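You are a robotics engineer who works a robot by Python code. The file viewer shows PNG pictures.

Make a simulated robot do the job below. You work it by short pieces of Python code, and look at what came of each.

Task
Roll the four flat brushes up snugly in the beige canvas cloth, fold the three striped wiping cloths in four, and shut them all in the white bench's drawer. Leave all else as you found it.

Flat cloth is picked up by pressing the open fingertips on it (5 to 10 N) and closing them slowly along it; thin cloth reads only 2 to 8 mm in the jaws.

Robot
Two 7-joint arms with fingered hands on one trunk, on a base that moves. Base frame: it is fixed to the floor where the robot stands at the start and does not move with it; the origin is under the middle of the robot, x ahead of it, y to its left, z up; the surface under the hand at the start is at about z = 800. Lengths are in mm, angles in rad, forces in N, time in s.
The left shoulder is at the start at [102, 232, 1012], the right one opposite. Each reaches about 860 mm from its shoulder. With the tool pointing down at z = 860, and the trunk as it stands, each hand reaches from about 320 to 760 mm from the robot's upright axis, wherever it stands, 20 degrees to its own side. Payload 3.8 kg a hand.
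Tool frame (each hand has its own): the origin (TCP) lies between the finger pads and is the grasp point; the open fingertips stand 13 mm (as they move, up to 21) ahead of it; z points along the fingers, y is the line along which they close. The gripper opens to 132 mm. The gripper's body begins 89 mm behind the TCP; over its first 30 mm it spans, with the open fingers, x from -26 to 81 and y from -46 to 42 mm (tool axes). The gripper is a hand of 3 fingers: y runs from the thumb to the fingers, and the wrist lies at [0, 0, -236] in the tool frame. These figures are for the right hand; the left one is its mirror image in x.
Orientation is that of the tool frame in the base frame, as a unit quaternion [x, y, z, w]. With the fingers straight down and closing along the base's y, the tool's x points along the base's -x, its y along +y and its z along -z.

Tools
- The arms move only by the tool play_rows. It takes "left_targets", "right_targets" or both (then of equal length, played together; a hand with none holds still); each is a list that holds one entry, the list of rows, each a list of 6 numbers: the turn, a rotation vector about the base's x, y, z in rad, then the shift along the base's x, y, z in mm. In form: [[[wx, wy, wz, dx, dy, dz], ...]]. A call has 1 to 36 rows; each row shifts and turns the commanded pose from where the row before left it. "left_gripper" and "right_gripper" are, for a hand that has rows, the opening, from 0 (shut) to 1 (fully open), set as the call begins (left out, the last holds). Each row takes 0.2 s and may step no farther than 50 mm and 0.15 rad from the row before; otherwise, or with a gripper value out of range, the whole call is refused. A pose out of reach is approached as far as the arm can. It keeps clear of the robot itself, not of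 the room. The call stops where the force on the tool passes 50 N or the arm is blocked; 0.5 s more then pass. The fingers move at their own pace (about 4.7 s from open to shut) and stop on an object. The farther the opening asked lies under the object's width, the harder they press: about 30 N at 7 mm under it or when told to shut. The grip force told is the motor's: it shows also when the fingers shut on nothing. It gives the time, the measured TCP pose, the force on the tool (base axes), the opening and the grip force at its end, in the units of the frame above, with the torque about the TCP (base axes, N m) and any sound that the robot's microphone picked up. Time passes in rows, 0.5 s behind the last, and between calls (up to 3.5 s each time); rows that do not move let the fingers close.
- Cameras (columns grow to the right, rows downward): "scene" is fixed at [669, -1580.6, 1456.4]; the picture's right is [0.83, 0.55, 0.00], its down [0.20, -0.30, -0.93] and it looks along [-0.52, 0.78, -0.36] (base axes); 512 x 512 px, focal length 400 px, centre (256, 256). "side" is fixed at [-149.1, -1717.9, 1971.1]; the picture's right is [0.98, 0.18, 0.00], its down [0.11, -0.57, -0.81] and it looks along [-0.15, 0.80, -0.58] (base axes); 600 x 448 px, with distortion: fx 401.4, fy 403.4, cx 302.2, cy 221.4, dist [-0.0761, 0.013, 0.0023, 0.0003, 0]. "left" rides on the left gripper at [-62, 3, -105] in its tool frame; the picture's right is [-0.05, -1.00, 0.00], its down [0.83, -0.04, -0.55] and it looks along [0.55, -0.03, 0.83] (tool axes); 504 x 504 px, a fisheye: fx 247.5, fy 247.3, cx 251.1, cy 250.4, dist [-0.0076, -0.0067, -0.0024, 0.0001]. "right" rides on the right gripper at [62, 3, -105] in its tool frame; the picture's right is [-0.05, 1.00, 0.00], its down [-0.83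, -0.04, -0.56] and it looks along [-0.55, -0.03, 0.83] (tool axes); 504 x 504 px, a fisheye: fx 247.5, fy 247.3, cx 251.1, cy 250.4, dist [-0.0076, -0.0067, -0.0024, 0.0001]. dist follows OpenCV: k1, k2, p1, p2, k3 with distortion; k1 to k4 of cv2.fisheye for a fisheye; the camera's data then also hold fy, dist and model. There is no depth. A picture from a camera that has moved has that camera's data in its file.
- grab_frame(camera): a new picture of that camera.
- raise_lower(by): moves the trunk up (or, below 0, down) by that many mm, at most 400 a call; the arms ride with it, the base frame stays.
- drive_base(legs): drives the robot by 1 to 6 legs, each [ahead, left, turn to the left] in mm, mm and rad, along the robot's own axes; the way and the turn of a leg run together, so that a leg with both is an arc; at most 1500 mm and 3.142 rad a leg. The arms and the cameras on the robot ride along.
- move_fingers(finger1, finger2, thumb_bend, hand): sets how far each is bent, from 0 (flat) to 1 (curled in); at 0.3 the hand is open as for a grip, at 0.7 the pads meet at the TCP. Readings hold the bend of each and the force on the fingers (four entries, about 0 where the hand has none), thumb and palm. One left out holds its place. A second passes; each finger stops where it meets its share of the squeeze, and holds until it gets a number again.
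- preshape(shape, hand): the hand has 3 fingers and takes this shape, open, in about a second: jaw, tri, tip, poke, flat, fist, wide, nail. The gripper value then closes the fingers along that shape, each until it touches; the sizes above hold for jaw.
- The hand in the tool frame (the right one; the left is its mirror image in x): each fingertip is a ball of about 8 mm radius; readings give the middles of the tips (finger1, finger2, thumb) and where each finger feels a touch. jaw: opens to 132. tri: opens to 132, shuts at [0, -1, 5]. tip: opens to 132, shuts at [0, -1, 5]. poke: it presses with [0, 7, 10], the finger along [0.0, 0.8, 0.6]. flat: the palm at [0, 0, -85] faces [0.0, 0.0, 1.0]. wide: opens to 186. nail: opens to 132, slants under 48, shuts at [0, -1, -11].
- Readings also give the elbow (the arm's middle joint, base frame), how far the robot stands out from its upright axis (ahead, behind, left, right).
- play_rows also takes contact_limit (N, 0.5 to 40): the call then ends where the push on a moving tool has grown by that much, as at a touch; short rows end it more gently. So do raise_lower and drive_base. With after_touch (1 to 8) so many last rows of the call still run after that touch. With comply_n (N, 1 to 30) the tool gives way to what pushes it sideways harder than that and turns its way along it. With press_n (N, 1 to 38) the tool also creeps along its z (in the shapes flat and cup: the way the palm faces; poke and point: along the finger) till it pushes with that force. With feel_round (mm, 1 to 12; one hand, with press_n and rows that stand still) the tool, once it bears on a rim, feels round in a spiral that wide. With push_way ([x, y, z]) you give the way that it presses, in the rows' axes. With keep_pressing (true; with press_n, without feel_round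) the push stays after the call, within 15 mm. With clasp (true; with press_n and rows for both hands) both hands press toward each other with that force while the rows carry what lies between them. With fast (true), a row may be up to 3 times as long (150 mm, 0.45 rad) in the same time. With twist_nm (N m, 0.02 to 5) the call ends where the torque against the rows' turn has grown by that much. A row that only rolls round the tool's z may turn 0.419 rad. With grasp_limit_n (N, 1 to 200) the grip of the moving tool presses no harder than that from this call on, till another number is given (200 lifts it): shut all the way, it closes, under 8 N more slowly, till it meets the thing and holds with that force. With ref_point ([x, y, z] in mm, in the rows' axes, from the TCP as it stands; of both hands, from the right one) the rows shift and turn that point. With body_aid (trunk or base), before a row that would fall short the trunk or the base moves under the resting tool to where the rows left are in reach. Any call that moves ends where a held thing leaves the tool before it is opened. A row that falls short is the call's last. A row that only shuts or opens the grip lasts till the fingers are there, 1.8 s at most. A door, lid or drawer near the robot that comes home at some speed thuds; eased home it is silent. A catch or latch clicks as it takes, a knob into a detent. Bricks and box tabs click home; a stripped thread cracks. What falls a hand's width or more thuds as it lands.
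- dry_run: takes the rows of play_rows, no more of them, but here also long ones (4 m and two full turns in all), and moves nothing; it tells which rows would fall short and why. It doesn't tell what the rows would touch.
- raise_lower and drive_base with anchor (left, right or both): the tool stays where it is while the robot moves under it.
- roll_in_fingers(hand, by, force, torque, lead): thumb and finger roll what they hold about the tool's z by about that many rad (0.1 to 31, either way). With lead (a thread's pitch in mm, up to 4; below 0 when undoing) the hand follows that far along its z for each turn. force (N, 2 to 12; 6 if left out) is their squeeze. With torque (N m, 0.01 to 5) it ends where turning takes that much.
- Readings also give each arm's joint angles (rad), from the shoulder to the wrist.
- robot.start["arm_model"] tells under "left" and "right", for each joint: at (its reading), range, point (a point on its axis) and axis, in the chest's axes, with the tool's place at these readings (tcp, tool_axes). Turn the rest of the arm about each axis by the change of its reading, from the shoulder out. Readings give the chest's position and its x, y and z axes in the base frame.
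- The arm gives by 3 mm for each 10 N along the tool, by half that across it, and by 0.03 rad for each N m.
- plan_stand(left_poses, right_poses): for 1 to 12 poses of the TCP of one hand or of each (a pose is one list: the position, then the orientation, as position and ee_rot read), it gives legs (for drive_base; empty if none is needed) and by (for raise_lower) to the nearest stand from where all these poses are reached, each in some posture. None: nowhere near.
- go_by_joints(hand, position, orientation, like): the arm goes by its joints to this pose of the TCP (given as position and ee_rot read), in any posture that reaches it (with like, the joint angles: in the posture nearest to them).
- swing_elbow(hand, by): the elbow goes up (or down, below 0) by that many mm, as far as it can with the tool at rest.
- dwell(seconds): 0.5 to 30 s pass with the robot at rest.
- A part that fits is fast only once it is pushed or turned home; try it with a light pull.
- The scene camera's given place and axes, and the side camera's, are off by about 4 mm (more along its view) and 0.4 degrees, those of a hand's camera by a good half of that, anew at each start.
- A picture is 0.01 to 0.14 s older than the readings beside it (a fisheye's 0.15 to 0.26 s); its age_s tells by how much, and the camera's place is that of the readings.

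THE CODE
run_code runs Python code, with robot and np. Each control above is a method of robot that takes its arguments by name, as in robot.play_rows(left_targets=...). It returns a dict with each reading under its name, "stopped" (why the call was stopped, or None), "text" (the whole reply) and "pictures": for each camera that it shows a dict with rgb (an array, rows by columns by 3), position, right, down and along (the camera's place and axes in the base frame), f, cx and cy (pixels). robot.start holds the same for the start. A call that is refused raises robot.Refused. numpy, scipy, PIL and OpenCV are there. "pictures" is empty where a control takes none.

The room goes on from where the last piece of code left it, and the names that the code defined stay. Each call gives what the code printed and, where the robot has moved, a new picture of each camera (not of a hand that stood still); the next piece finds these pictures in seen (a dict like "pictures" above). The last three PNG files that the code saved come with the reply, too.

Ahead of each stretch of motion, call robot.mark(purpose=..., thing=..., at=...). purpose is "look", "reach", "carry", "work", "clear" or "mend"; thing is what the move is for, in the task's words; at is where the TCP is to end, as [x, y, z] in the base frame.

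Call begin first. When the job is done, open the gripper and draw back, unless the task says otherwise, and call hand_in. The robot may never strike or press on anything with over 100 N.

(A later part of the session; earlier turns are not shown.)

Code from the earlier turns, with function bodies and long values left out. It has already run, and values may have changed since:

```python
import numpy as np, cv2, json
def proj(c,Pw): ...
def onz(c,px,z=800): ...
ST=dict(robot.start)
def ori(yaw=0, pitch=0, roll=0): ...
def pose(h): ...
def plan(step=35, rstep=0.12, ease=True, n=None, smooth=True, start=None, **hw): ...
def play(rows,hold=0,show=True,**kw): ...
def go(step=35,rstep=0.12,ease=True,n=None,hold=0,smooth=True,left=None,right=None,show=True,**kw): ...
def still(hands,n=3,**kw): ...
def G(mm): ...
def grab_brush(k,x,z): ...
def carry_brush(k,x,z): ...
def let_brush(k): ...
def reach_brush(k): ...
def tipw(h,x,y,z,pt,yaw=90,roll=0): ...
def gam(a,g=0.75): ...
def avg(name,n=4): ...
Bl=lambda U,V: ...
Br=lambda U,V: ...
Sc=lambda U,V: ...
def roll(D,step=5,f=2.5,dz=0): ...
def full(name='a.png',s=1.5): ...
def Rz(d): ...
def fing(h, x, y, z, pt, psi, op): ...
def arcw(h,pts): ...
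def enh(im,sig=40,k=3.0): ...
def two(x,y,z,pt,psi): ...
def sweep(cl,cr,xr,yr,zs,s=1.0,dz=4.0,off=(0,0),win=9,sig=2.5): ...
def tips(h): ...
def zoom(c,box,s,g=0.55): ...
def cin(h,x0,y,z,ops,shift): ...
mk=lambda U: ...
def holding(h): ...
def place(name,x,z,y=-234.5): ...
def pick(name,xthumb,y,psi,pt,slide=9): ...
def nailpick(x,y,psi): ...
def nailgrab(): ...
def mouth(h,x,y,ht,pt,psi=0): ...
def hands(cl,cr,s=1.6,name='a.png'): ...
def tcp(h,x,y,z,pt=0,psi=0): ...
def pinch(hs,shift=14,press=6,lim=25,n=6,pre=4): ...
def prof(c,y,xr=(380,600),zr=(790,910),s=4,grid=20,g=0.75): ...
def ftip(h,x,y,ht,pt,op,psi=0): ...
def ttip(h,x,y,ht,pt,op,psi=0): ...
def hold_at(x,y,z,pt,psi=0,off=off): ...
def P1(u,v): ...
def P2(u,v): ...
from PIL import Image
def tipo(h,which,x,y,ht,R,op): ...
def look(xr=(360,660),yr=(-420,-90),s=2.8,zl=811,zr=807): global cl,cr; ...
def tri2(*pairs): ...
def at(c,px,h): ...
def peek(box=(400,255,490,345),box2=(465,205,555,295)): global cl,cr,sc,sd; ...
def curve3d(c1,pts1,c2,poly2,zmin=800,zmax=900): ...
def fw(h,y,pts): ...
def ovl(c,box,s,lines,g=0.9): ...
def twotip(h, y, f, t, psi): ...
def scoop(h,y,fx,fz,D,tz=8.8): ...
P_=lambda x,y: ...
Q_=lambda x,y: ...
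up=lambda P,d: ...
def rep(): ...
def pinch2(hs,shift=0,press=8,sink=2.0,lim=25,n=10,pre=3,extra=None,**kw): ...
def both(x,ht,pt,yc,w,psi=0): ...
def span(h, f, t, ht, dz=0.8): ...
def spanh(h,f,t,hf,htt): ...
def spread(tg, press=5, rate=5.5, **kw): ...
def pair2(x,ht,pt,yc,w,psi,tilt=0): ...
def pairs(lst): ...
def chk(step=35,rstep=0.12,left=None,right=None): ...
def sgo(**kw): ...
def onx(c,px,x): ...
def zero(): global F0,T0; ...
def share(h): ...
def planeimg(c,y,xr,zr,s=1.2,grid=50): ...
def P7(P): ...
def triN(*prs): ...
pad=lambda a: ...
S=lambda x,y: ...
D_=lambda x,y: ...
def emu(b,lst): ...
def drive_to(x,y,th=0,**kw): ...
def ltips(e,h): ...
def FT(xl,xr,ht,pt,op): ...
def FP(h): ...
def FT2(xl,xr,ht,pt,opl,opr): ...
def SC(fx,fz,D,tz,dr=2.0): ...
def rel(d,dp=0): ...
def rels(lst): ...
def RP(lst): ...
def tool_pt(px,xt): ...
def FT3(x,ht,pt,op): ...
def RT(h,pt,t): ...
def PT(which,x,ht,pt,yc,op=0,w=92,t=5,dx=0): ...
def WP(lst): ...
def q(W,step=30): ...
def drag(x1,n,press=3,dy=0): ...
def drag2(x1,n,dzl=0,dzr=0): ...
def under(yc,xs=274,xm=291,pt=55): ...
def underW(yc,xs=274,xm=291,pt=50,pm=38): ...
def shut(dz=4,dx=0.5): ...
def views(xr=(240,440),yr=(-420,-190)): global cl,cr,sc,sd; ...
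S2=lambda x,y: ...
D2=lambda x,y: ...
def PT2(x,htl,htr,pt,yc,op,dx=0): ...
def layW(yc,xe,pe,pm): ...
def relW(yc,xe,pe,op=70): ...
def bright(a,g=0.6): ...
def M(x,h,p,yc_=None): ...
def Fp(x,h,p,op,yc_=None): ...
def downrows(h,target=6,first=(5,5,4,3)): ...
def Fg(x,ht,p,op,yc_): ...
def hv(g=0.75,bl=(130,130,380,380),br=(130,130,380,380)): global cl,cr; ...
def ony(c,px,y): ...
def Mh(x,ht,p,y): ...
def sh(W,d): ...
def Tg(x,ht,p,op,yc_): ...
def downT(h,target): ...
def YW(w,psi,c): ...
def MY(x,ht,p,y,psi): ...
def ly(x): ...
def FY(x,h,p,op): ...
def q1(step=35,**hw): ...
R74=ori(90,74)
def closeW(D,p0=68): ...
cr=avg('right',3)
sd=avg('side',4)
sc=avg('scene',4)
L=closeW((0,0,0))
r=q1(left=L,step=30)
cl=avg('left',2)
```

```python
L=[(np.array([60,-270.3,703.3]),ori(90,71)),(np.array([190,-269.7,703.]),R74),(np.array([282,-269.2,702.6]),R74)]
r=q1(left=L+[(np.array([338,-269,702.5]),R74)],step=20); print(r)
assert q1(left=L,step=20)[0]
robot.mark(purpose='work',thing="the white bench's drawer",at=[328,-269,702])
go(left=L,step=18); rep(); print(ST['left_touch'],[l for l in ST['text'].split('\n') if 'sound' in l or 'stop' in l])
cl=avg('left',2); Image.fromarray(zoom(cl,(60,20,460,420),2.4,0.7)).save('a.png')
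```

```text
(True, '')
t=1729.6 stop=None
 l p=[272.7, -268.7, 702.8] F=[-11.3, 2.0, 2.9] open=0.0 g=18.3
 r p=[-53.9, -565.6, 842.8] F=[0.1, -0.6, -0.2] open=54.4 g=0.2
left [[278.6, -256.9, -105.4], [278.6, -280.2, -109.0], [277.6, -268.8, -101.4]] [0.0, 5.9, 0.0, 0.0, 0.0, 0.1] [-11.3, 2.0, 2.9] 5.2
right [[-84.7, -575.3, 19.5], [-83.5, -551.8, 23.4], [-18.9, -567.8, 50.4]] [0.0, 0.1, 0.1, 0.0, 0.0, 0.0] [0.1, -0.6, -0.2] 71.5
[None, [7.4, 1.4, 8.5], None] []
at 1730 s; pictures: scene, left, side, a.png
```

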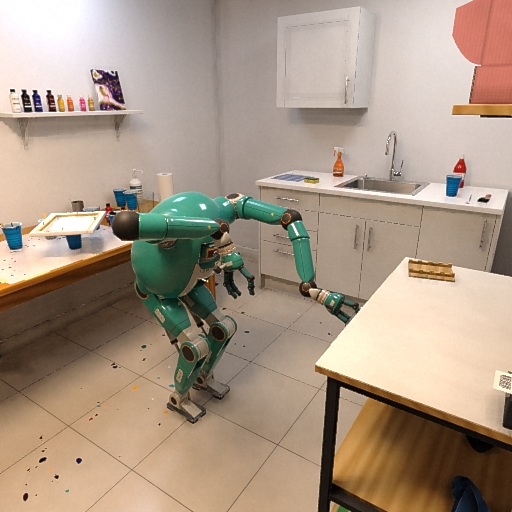

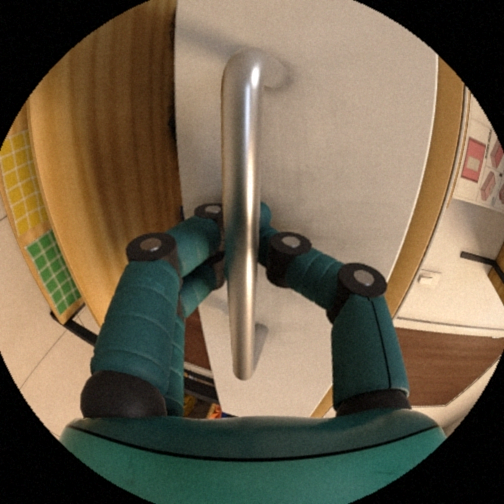

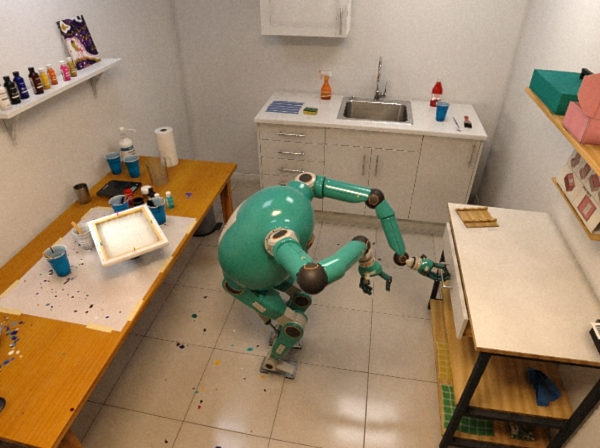

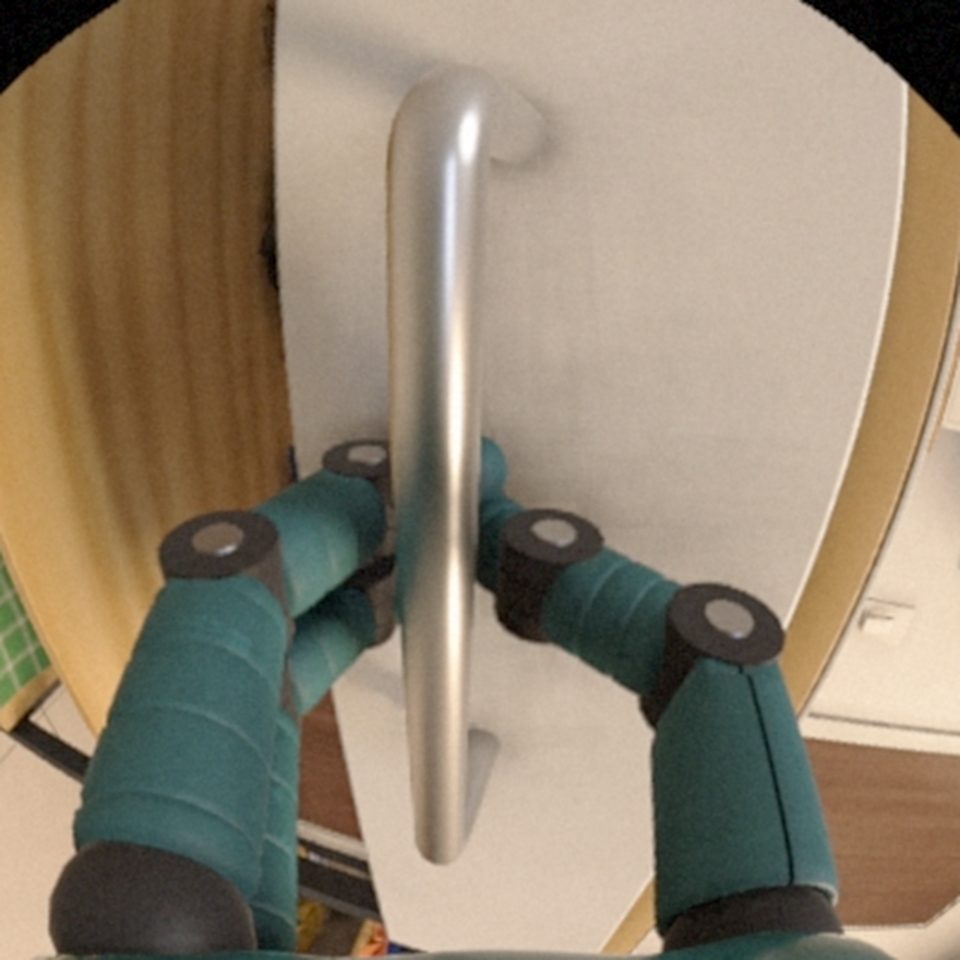

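```python
r=np.zeros((24,6)); r[:10,3]=4.8; r[10:,3]=2.0
print(robot.dry_run(left_targets=[r.round(3).tolist()])['text'][:160])
play({'left':r},contact_limit=12); rep(); print(ST['text'][:900])
cl=avg('left',2); Image.fromarray(zoom(cl,(20,20,480,420),2.2,0.6)).save('a.png')
```

```text
every row is in reach
left fingertips at the last pose, as now bent (base frame): [[356.0, -257.0, 701.0], [356.0, -281.0, 698.0], [355.0, -269.0, 705.0]]
t=1733.8 stop=stopped in row 18 (left hand): the force on the tool changed by as much as was asked; the commanded pose now lies on the row's line, as far along as the tool got
 l p=[331.3, -268.3, 700.7] F=[-8.8, 0.9, 3.0] open=2.6 g=3.0
 r p=[-53.7, -565.7, 842.7] F=[0.1, -0.4, -0.1] open=54.4 g=0.1
left [[337.1, -256.5, -107.5], [337.0, -279.9, -112.1], [336.5, -268.8, -101.9]] [10.8, 1.2, 0.0, 0.1, 0.0, 0.1] [-8.8, 0.9, 3.0] 7.4
right [[-84.6, -575.3, 19.4], [-83.3, -551.8, 23.3], [-18.7, -568.0, 50.3]] [0.0, 0.1, 0.0, 0.1, 0.0, 0.1] [0.1, -0.4, -0.1] 71.5
clock: 1733.8
left_position: [331.3, -268.3, 700.7]
left_ee_rot: [0.567, -0.566, 0.418, -0.427]
left_force: [-8.8, 0.9, 3.0]
left_wrist_torque: [0.0, 0.12, 0.12]
left_opening: 2.6
left_grasp_force: 3.0
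left_shape: jaw
left_bend: [0.73, 0.71, 0.73]
left_finger forces: [10.8, 1.2, 0.0, 0.1, 0.0, 0.1]
left_fingertips: [[-11.8, 0.8, 3.3], [11.7, 5.1, 4.2], [0.5, -4.5, 1.0]]
left_touch: [[-11.1, -2.1, 8.5], [6.8, 2.2, 9.3], -]
left_joint angles: [2.053, 0.316, -2.36, 0.698, -2.791, 0.63, 2.353]
left_elbow: [-113.0, -159.2, 939.1]
right_position: [-53.7, -565.7, 842.7]
right_ee_rot: [-0.67, 0.715, -0.116, 0.163]
right_force: [0.1, -0.4, -0.1]
right_wrist_torque: [0.06, 0.0, -0.01]
right_opening: 54.4
right_grasp_force: 0.1
right_shape: jaw
right_bend: [0.53, 0.54, 0.53]
right_finger forces: [0.0, 0.1, 0.0, 0.1, 0.0, 0.1]
right_fingertips: [[12.7, 35.6, 6.5], [-11.1, 34.7, 4.6], [-0.2, -36.3, 4
at 1734 s; pictures: scene, left, side, a.png
```

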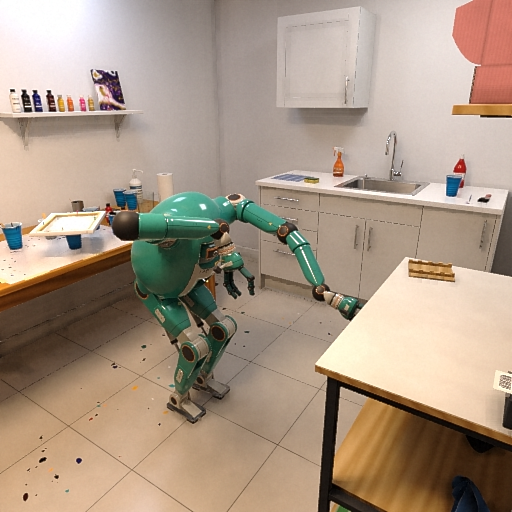

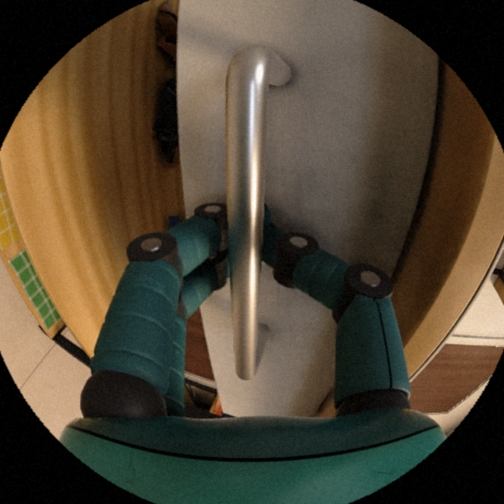

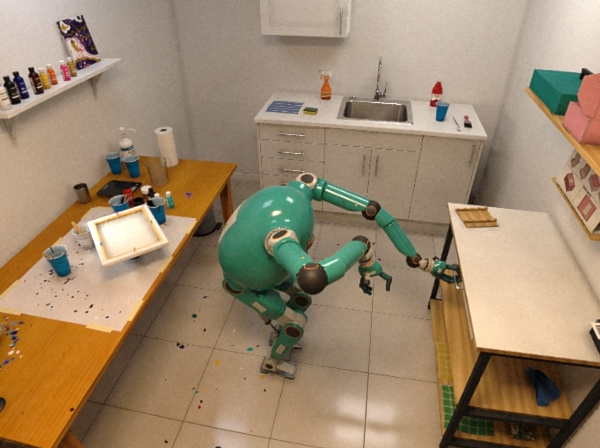

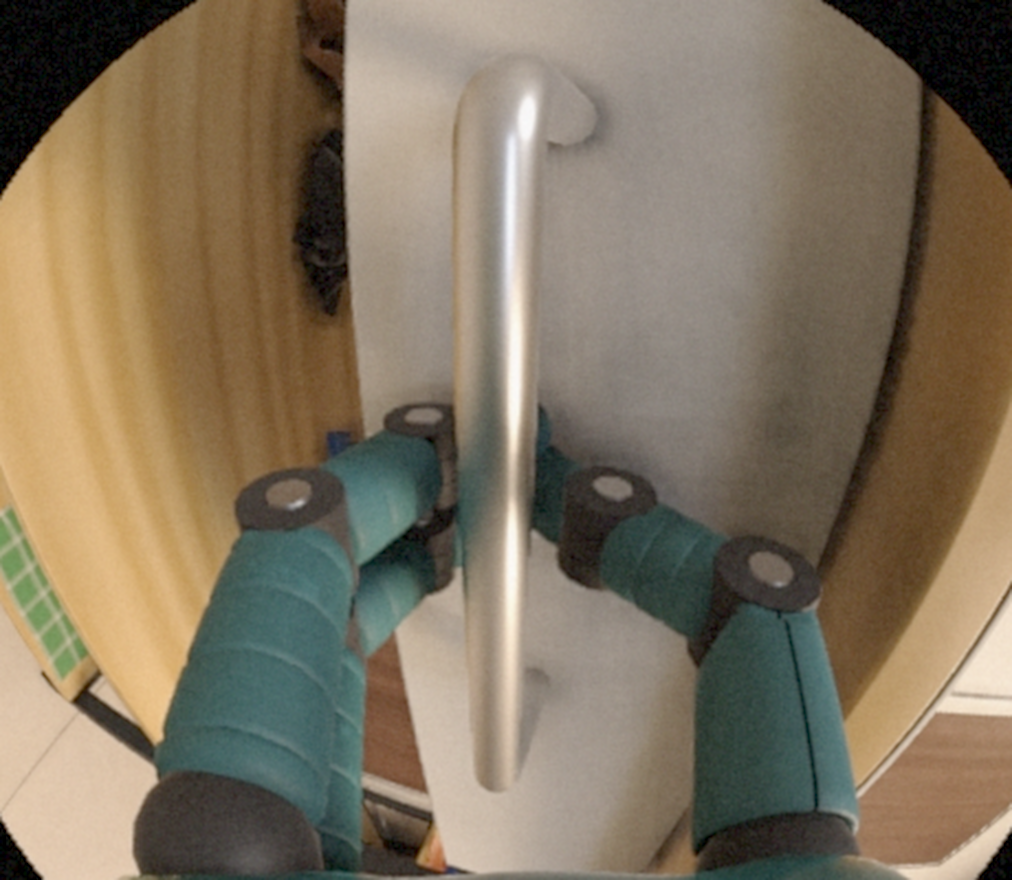

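```python
sd=avg('side',8); s0=robot.start['pictures']['side']
box=(432,225,492,355)
Image.fromarray(np.hstack([zoom(s0,box,8,0.6),zoom(sd,box,8,0.6)])).save('b.png')
a=np.asarray(s0['rgb']).astype(float).mean(2); b=np.asarray(sd['rgb']).astype(float).mean(2)
for rows in ((300,308),(315,323),(328,334)):
    print(rows); print(a[rows[0]:rows[1],454:478].mean(0).round().astype(int)); print(b[rows[0]:rows[1],454:478].mean(0).round().astype(int))
# bar position from its apparent ends in the hand camera
cl=avg('left',3)
for x in (303,306,309,312): print(x,[proj(cl,np.array([x,y,703.5])).round(0) for y in (-189,-347)])
```

```text
(300, 308)
[110 111 103  94  91  95  94  96  96  97 113 139 123 114 163 208 216 214
 213 212 210 210 209 205]
[ 95  95  89  81  79  82  85  87  86  87 108 137 123 115 166 213 219 218
 217 217 217 218 218 218]
(315, 323)
[117 120 120 118 114 104  98 101 107 109 107  99  98 120 136 119 115 170
 211 214 215 215 214 210]
[117 119 119 119 114 104  99 103 108 109 107 100  98 118 136 122 118 175
 217 222 221 221 221 220]
(328, 334)
[120 121 122 124 126 123 114 105 102 107 114 116 112 102  97 114 147 139
 118 148 211 216 214 214]
[115 118 120 120 122 119 111 102  99 103 110 111 107  99  92 112 149 140
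 120 153 217 223 222 222]
303 [array([244.,  54.]), array([236., 370.])]
306 [array([247.,  56.]), array([238., 366.])]
309 [array([250.,  58.]), array([239., 363.])]
312 [array([252.,  60.]), array([241., 359.])]
at 1734 s; pictures: b.png
```

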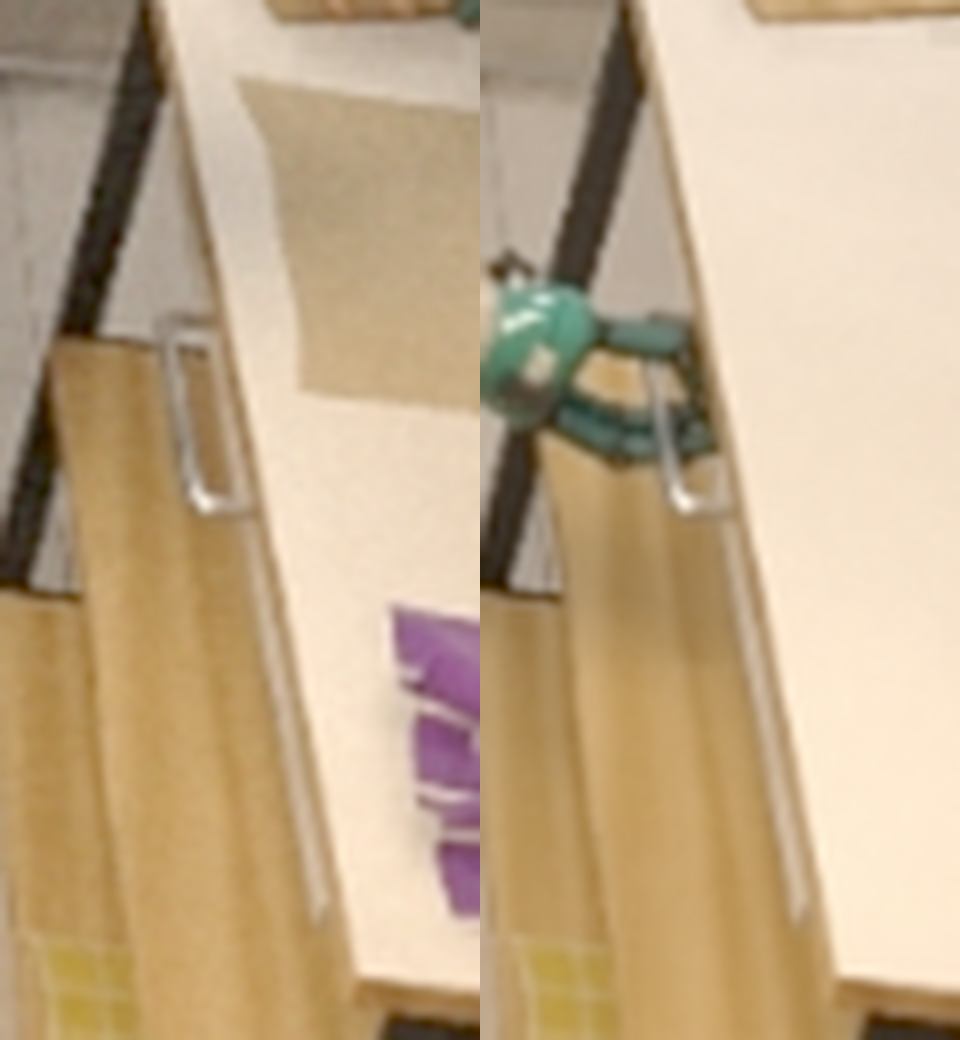

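```python
robot.mark(purpose='clear',thing="the white bench's drawer",at=[130,-240,770])
r=np.zeros((6,6)); r[:3,3]=-11/3; r[:3,5]=3/3
play({'left':r},left_gripper=G(36)); rep(); print(ST['left_touch'])
cl=avg('left',2); Image.fromarray(zoom(cl,(60,20,460,420),2.4,0.6)).save('a.png')
```

```text
t=1735.5 stop=None
 l p=[319.1, -268.2, 702.2] F=[-7.0, 0.3, 0.3] open=36.0 g=0.1
 r p=[-53.4, -565.6, 842.6] F=[0.1, -0.5, 0.0] open=54.4 g=0.1
left [[319.9, -255.8, -130.7], [319.6, -280.0, -131.7], [334.6, -268.3, -78.4]] [0.0, 0.1, 0.0, 0.0, 7.2, 0.0] [-7.0, 0.3, 0.3] 54.9
right [[-84.2, -575.3, 19.3], [-83.0, -551.8, 23.2], [-18.4, -567.8, 50.2]] [0.0, 0.0, 0.0, 0.0, 0.0, 0.0] [0.1, -0.5, 0.0] 71.5
[None, None, [-3.5, -31.8, 14.7]]
at 1735 s; pictures: scene, left, side, a.png
```

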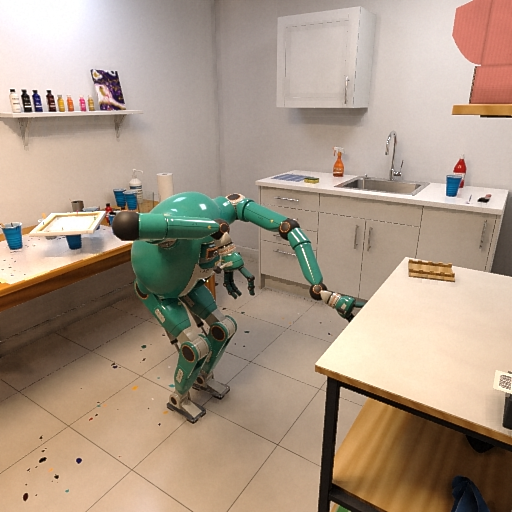

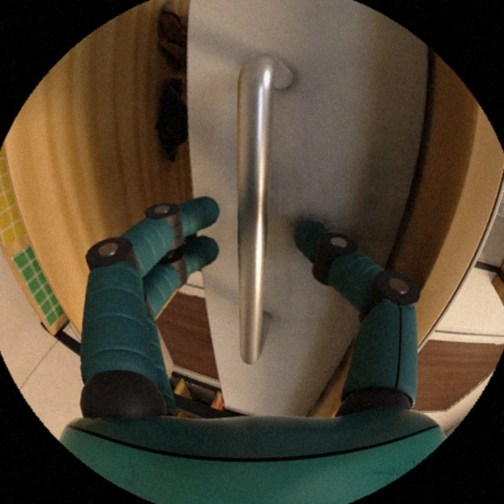

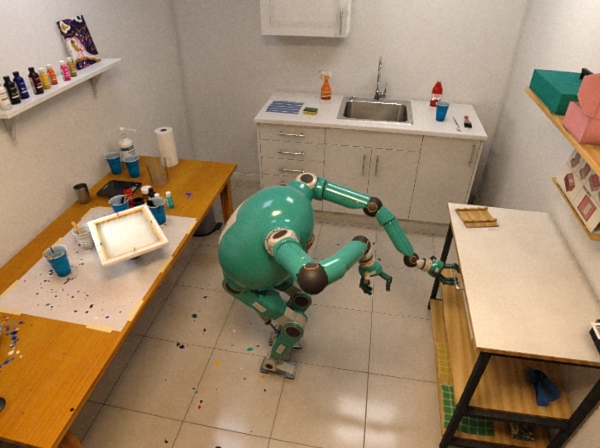

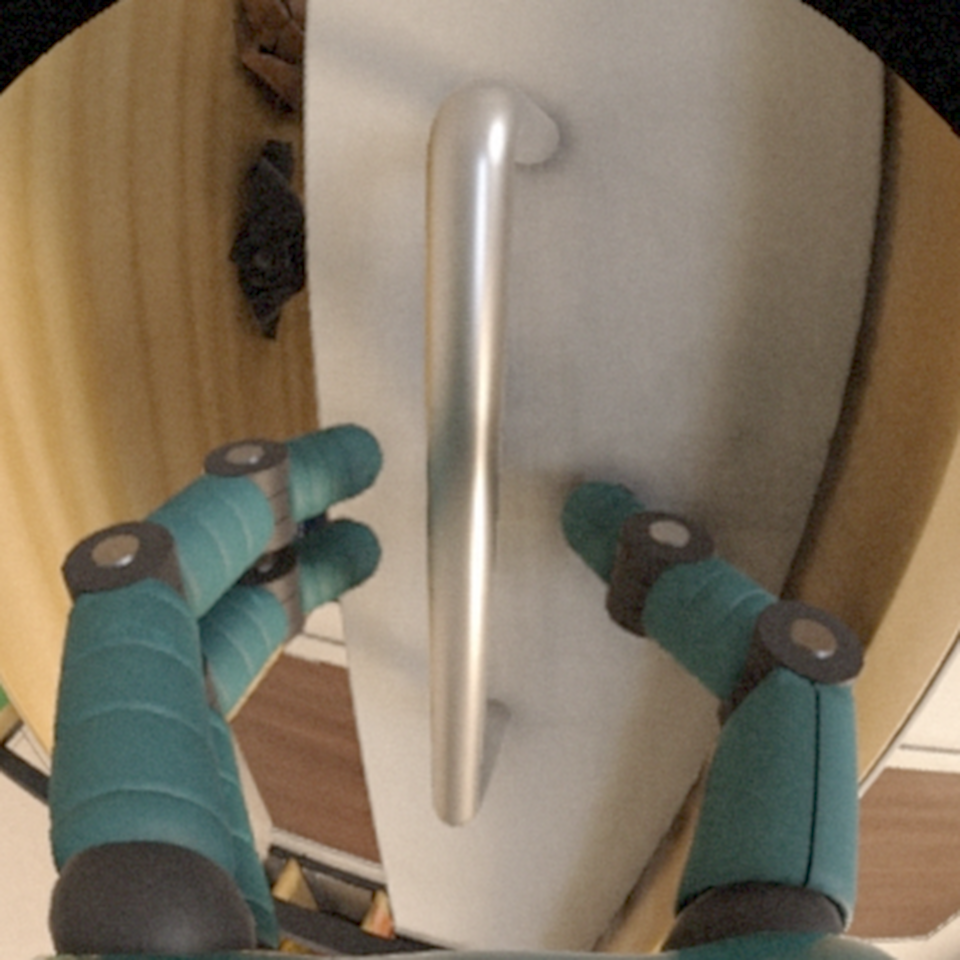

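```python
L=[(np.array([280,-268,709.]),R74),(np.array([200,-255,735.]),ori(90,66)),(np.array([100,-230,780.]),ori(90,52))]
pr,Rr=pose('right'); Rt=[(pr,Rr)]*3
r=q1(left=L,right=Rt,step=20); print(r); assert r[0]
rows=plan(20,0.12,True,None,True,left=L); rows['right']=np.zeros_like(rows['left'])
play(rows,hold=2,left_gripper=1.0,right_gripper=1.0); rep()
sd=avg('side',8); sc=avg('scene',8); cl=avg('left',3)
s0=robot.start['pictures']['side']; c0=robot.start['pictures']['scene']
Image.fromarray(np.vstack([np.hstack([zoom(s0,(0,0,600,448),1.6,0.9),zoom(sd,(0,0,600,448),1.6,0.9)])])).save('a.png')
Image.fromarray(np.hstack([zoom(c0,(0,0,512,512),1.85,0.9),zoom(sc,(0,0,512,512),1.85,0.9)])).save('b.png')
box=(425,195,600,440)
Image.fromarray(np.hstack([zoom(s0,box,5,0.7),zoom(sd,box,5,0.7)])).save('c.png')
a=np.asarray(s0['rgb']).astype(float).mean(2); b=np.asarray(sd['rgb']).astype(float).mean(2)
for rows_ in ((274,282),(315,323),(328,334)):
    print(rows_); print(a[rows_[0]:rows_[1],450:476].mean(0).round().astype(int).tolist()); print(b[rows_[0]:rows_[1],450:476].mean(0).round().astype(int).tolist())
```

```text
(True, '')
t=1738.8 stop=None
 l p=[102.6, -230.4, 780.6] F=[0.2, -0.1, 0.1] open=131.1 g=0.1
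 r p=[-52.9, -565.7, 842.1] F=[0.1, -0.7, -0.1] open=131.8 g=0.1
left [[64.2, -218.7, -87.0], [63.7, -241.9, -86.3], [154.5, -230.3, 30.7]] [0.1, 0.1, 0.0, 0.1, 0.0, 0.0] [0.2, -0.1, 0.1] 148.2
right [[-120.1, -572.0, 4.8], [-118.5, -547.8, 7.5], [17.8, -571.6, 63.8]] [0.0, 0.1, 0.0, 0.0, 0.0, 0.0] [0.1, -0.7, -0.1] 149.2
(274, 282)
[77, 86, 87, 80, 90, 90, 74, 69, 74, 94, 117, 106, 100, 163, 202, 205, 202, 200, 201, 200, 198, 195, 195, 193, 190, 189]
[111, 120, 122, 112, 120, 112, 102, 103, 108, 118, 129, 114, 107, 169, 208, 210, 209, 208, 208, 208, 208, 208, 208, 209, 208, 207]
(315, 323)
[109, 106, 109, 113, 117, 120, 120, 118, 114, 104, 98, 101, 107, 109, 107, 99, 98, 120, 136, 119, 115, 170, 211, 214, 215, 215]
[110, 109, 110, 115, 117, 118, 119, 119, 114, 103, 98, 102, 106, 107, 104, 98, 95, 116, 136, 123, 118, 175, 217, 222, 222, 221]
(328, 334)
[110, 112, 111, 115, 120, 121, 122, 124, 126, 123, 114, 105, 102, 107, 114, 116, 112, 102, 97, 114, 147, 139, 118, 148, 211, 216]
[109, 109, 111, 114, 116, 118, 120, 122, 123, 120, 112, 102, 98, 102, 112, 112, 107, 99, 92, 112, 147, 140, 120, 153, 218, 224]
at 1739 s; pictures: scene, right, left, side, a.png, b.png, c.png
```

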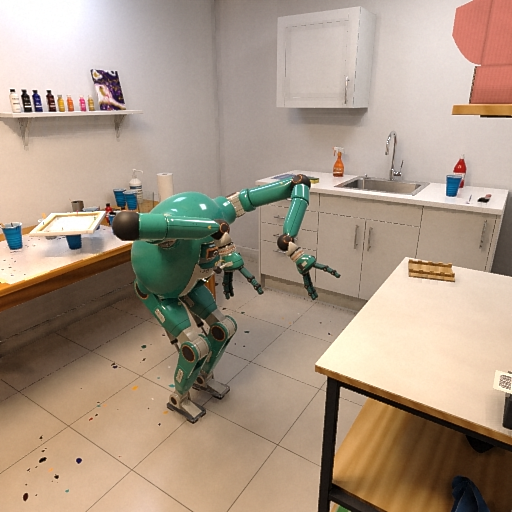

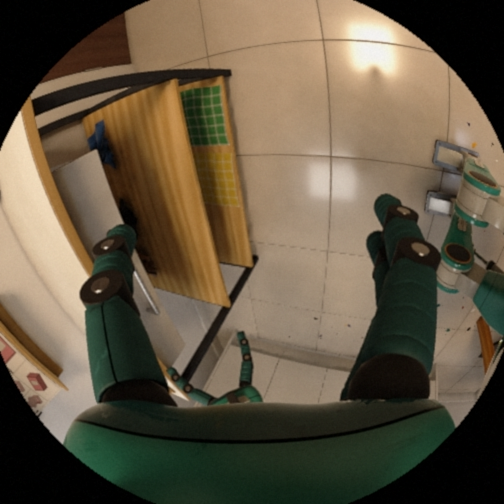

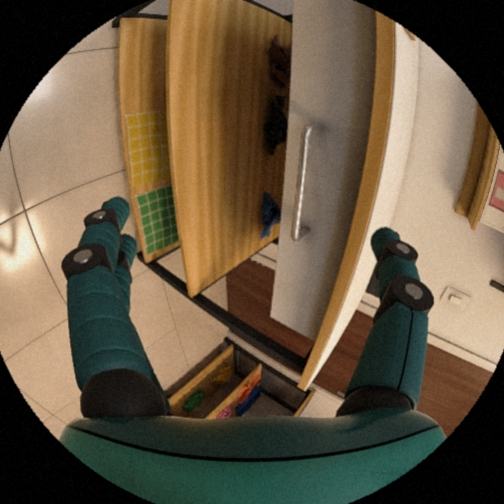

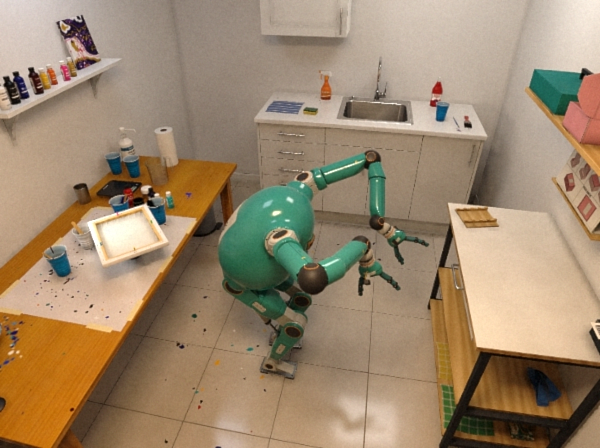

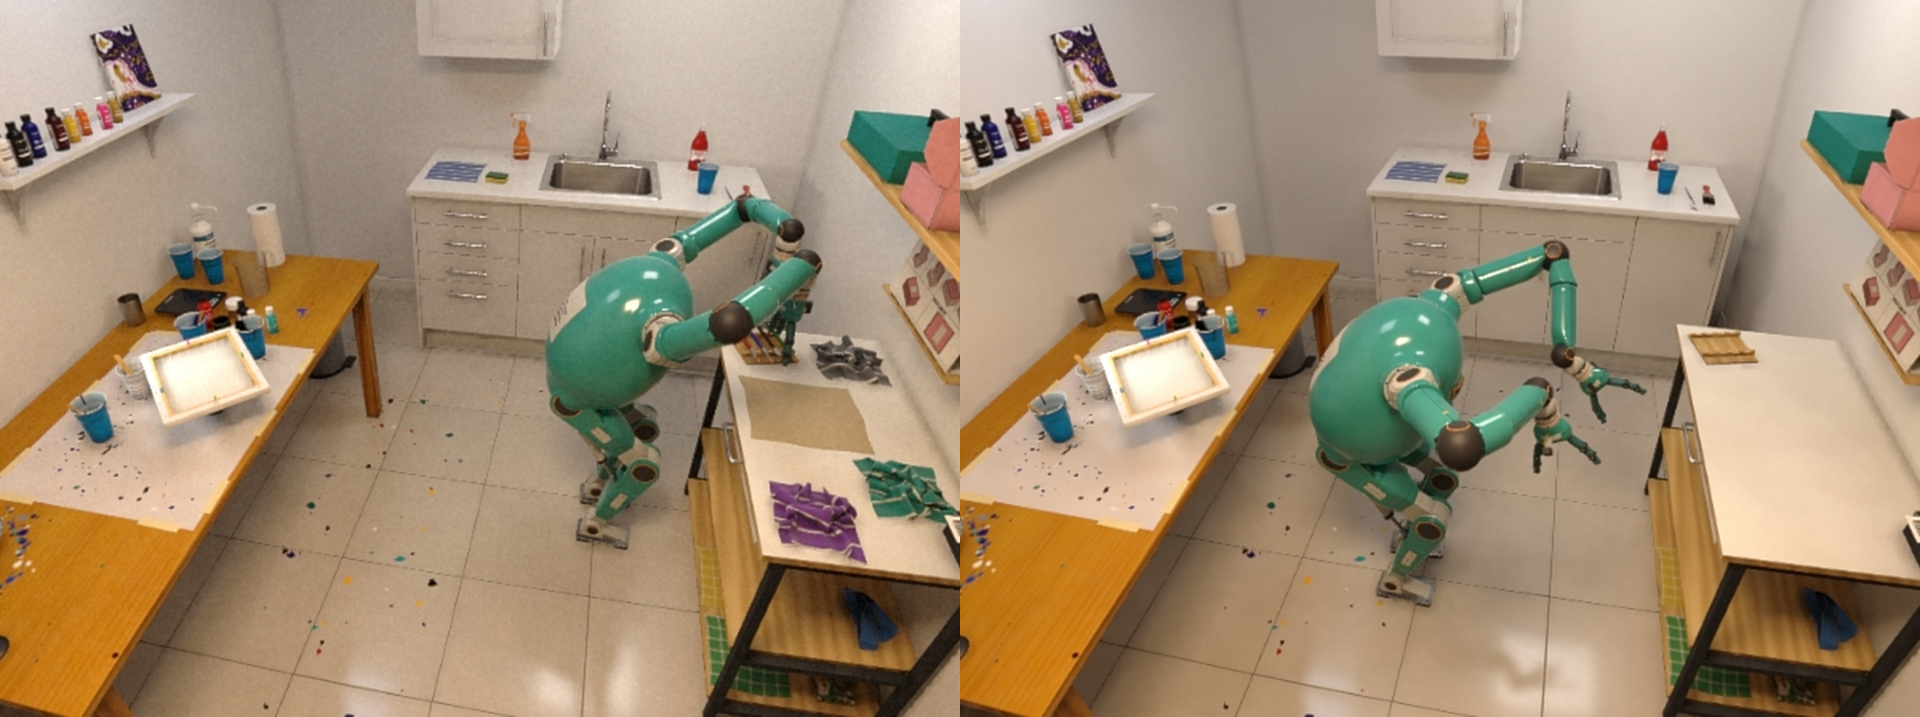

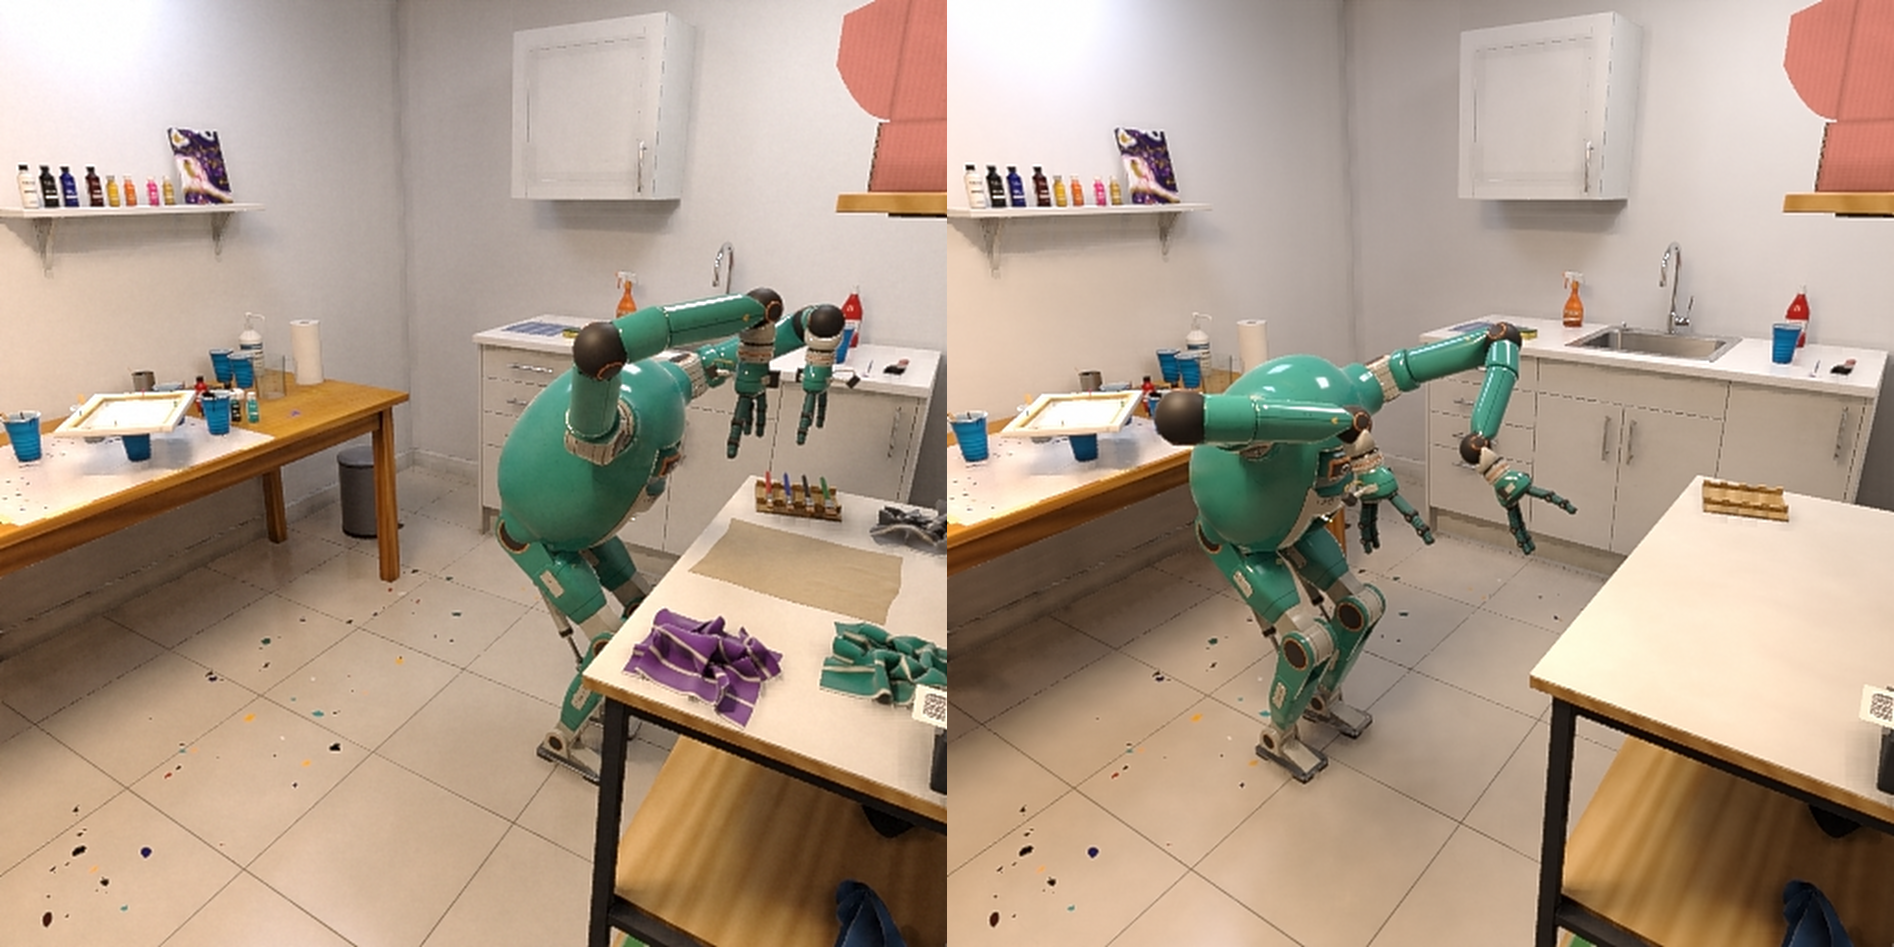

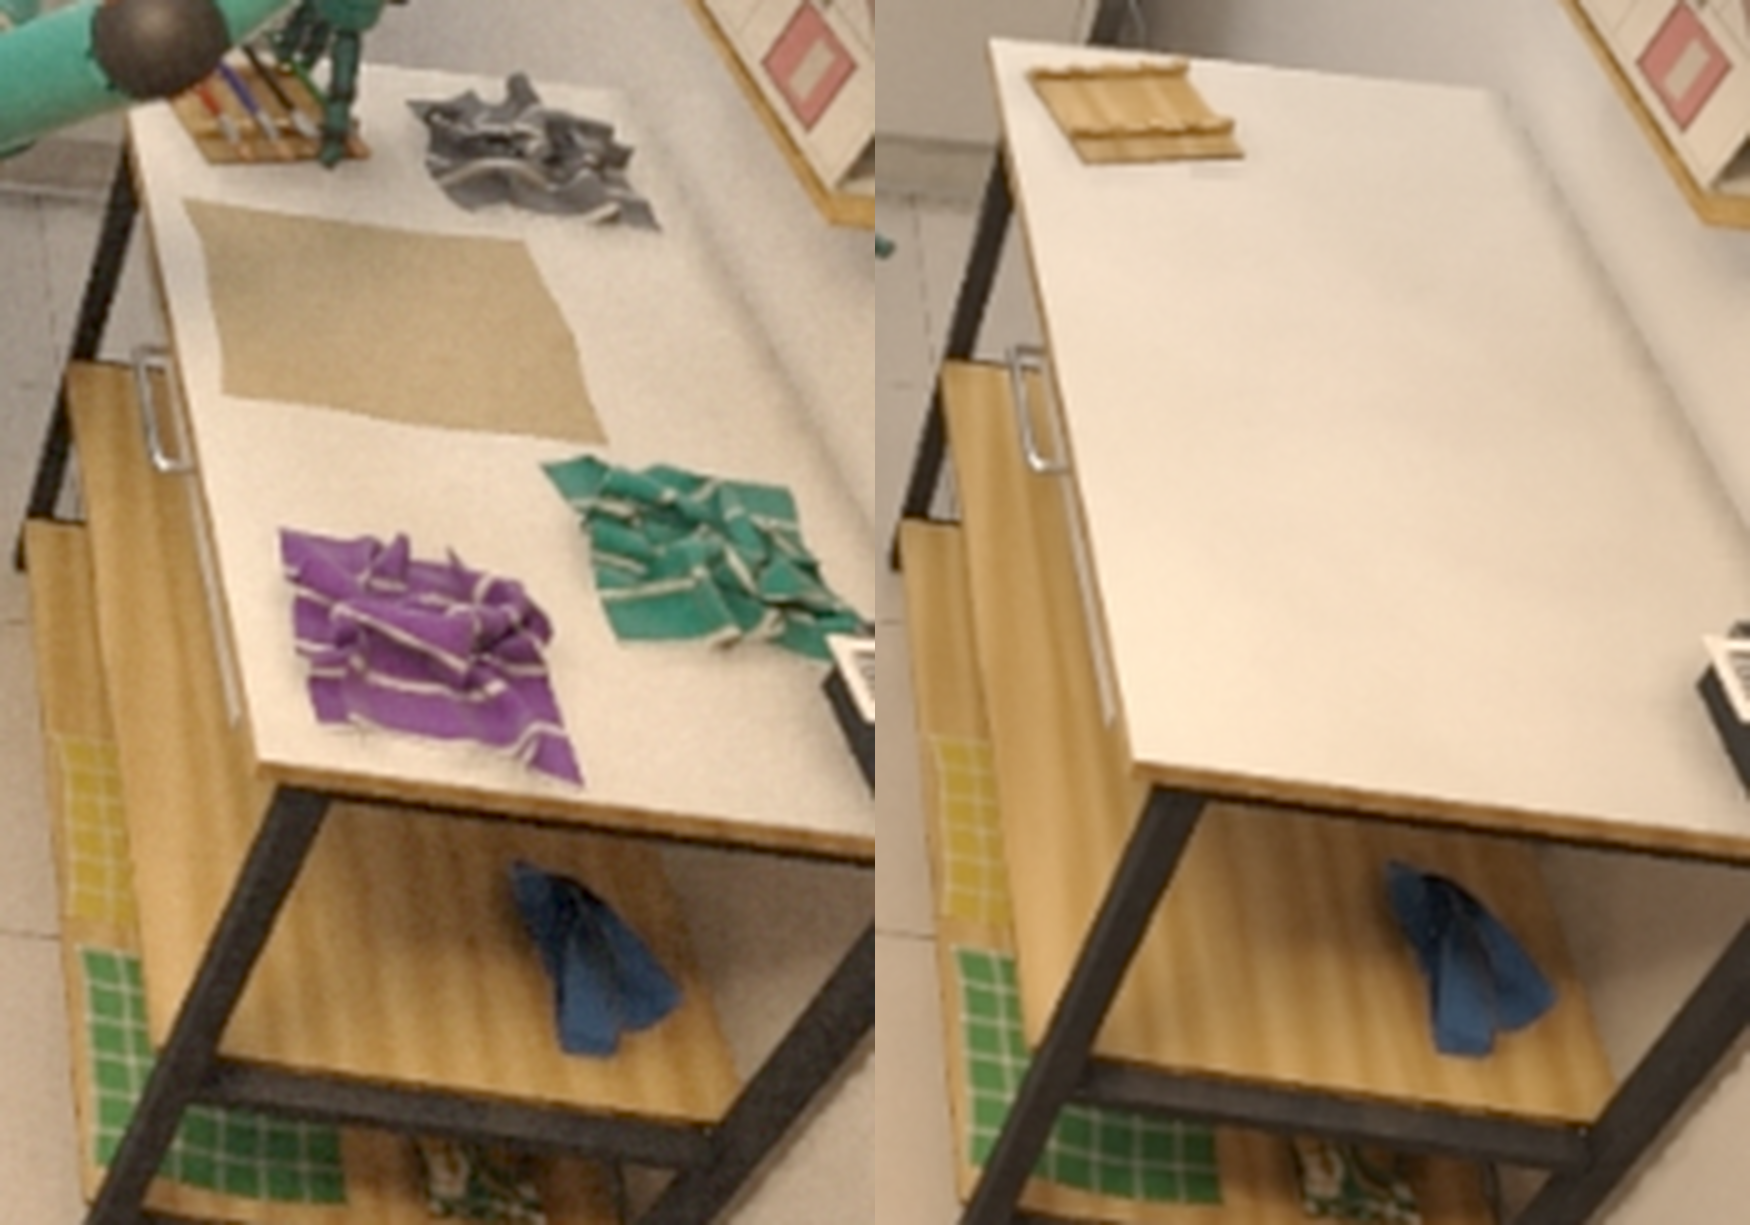

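Request:
hand_in()

```text
Handed in.
```

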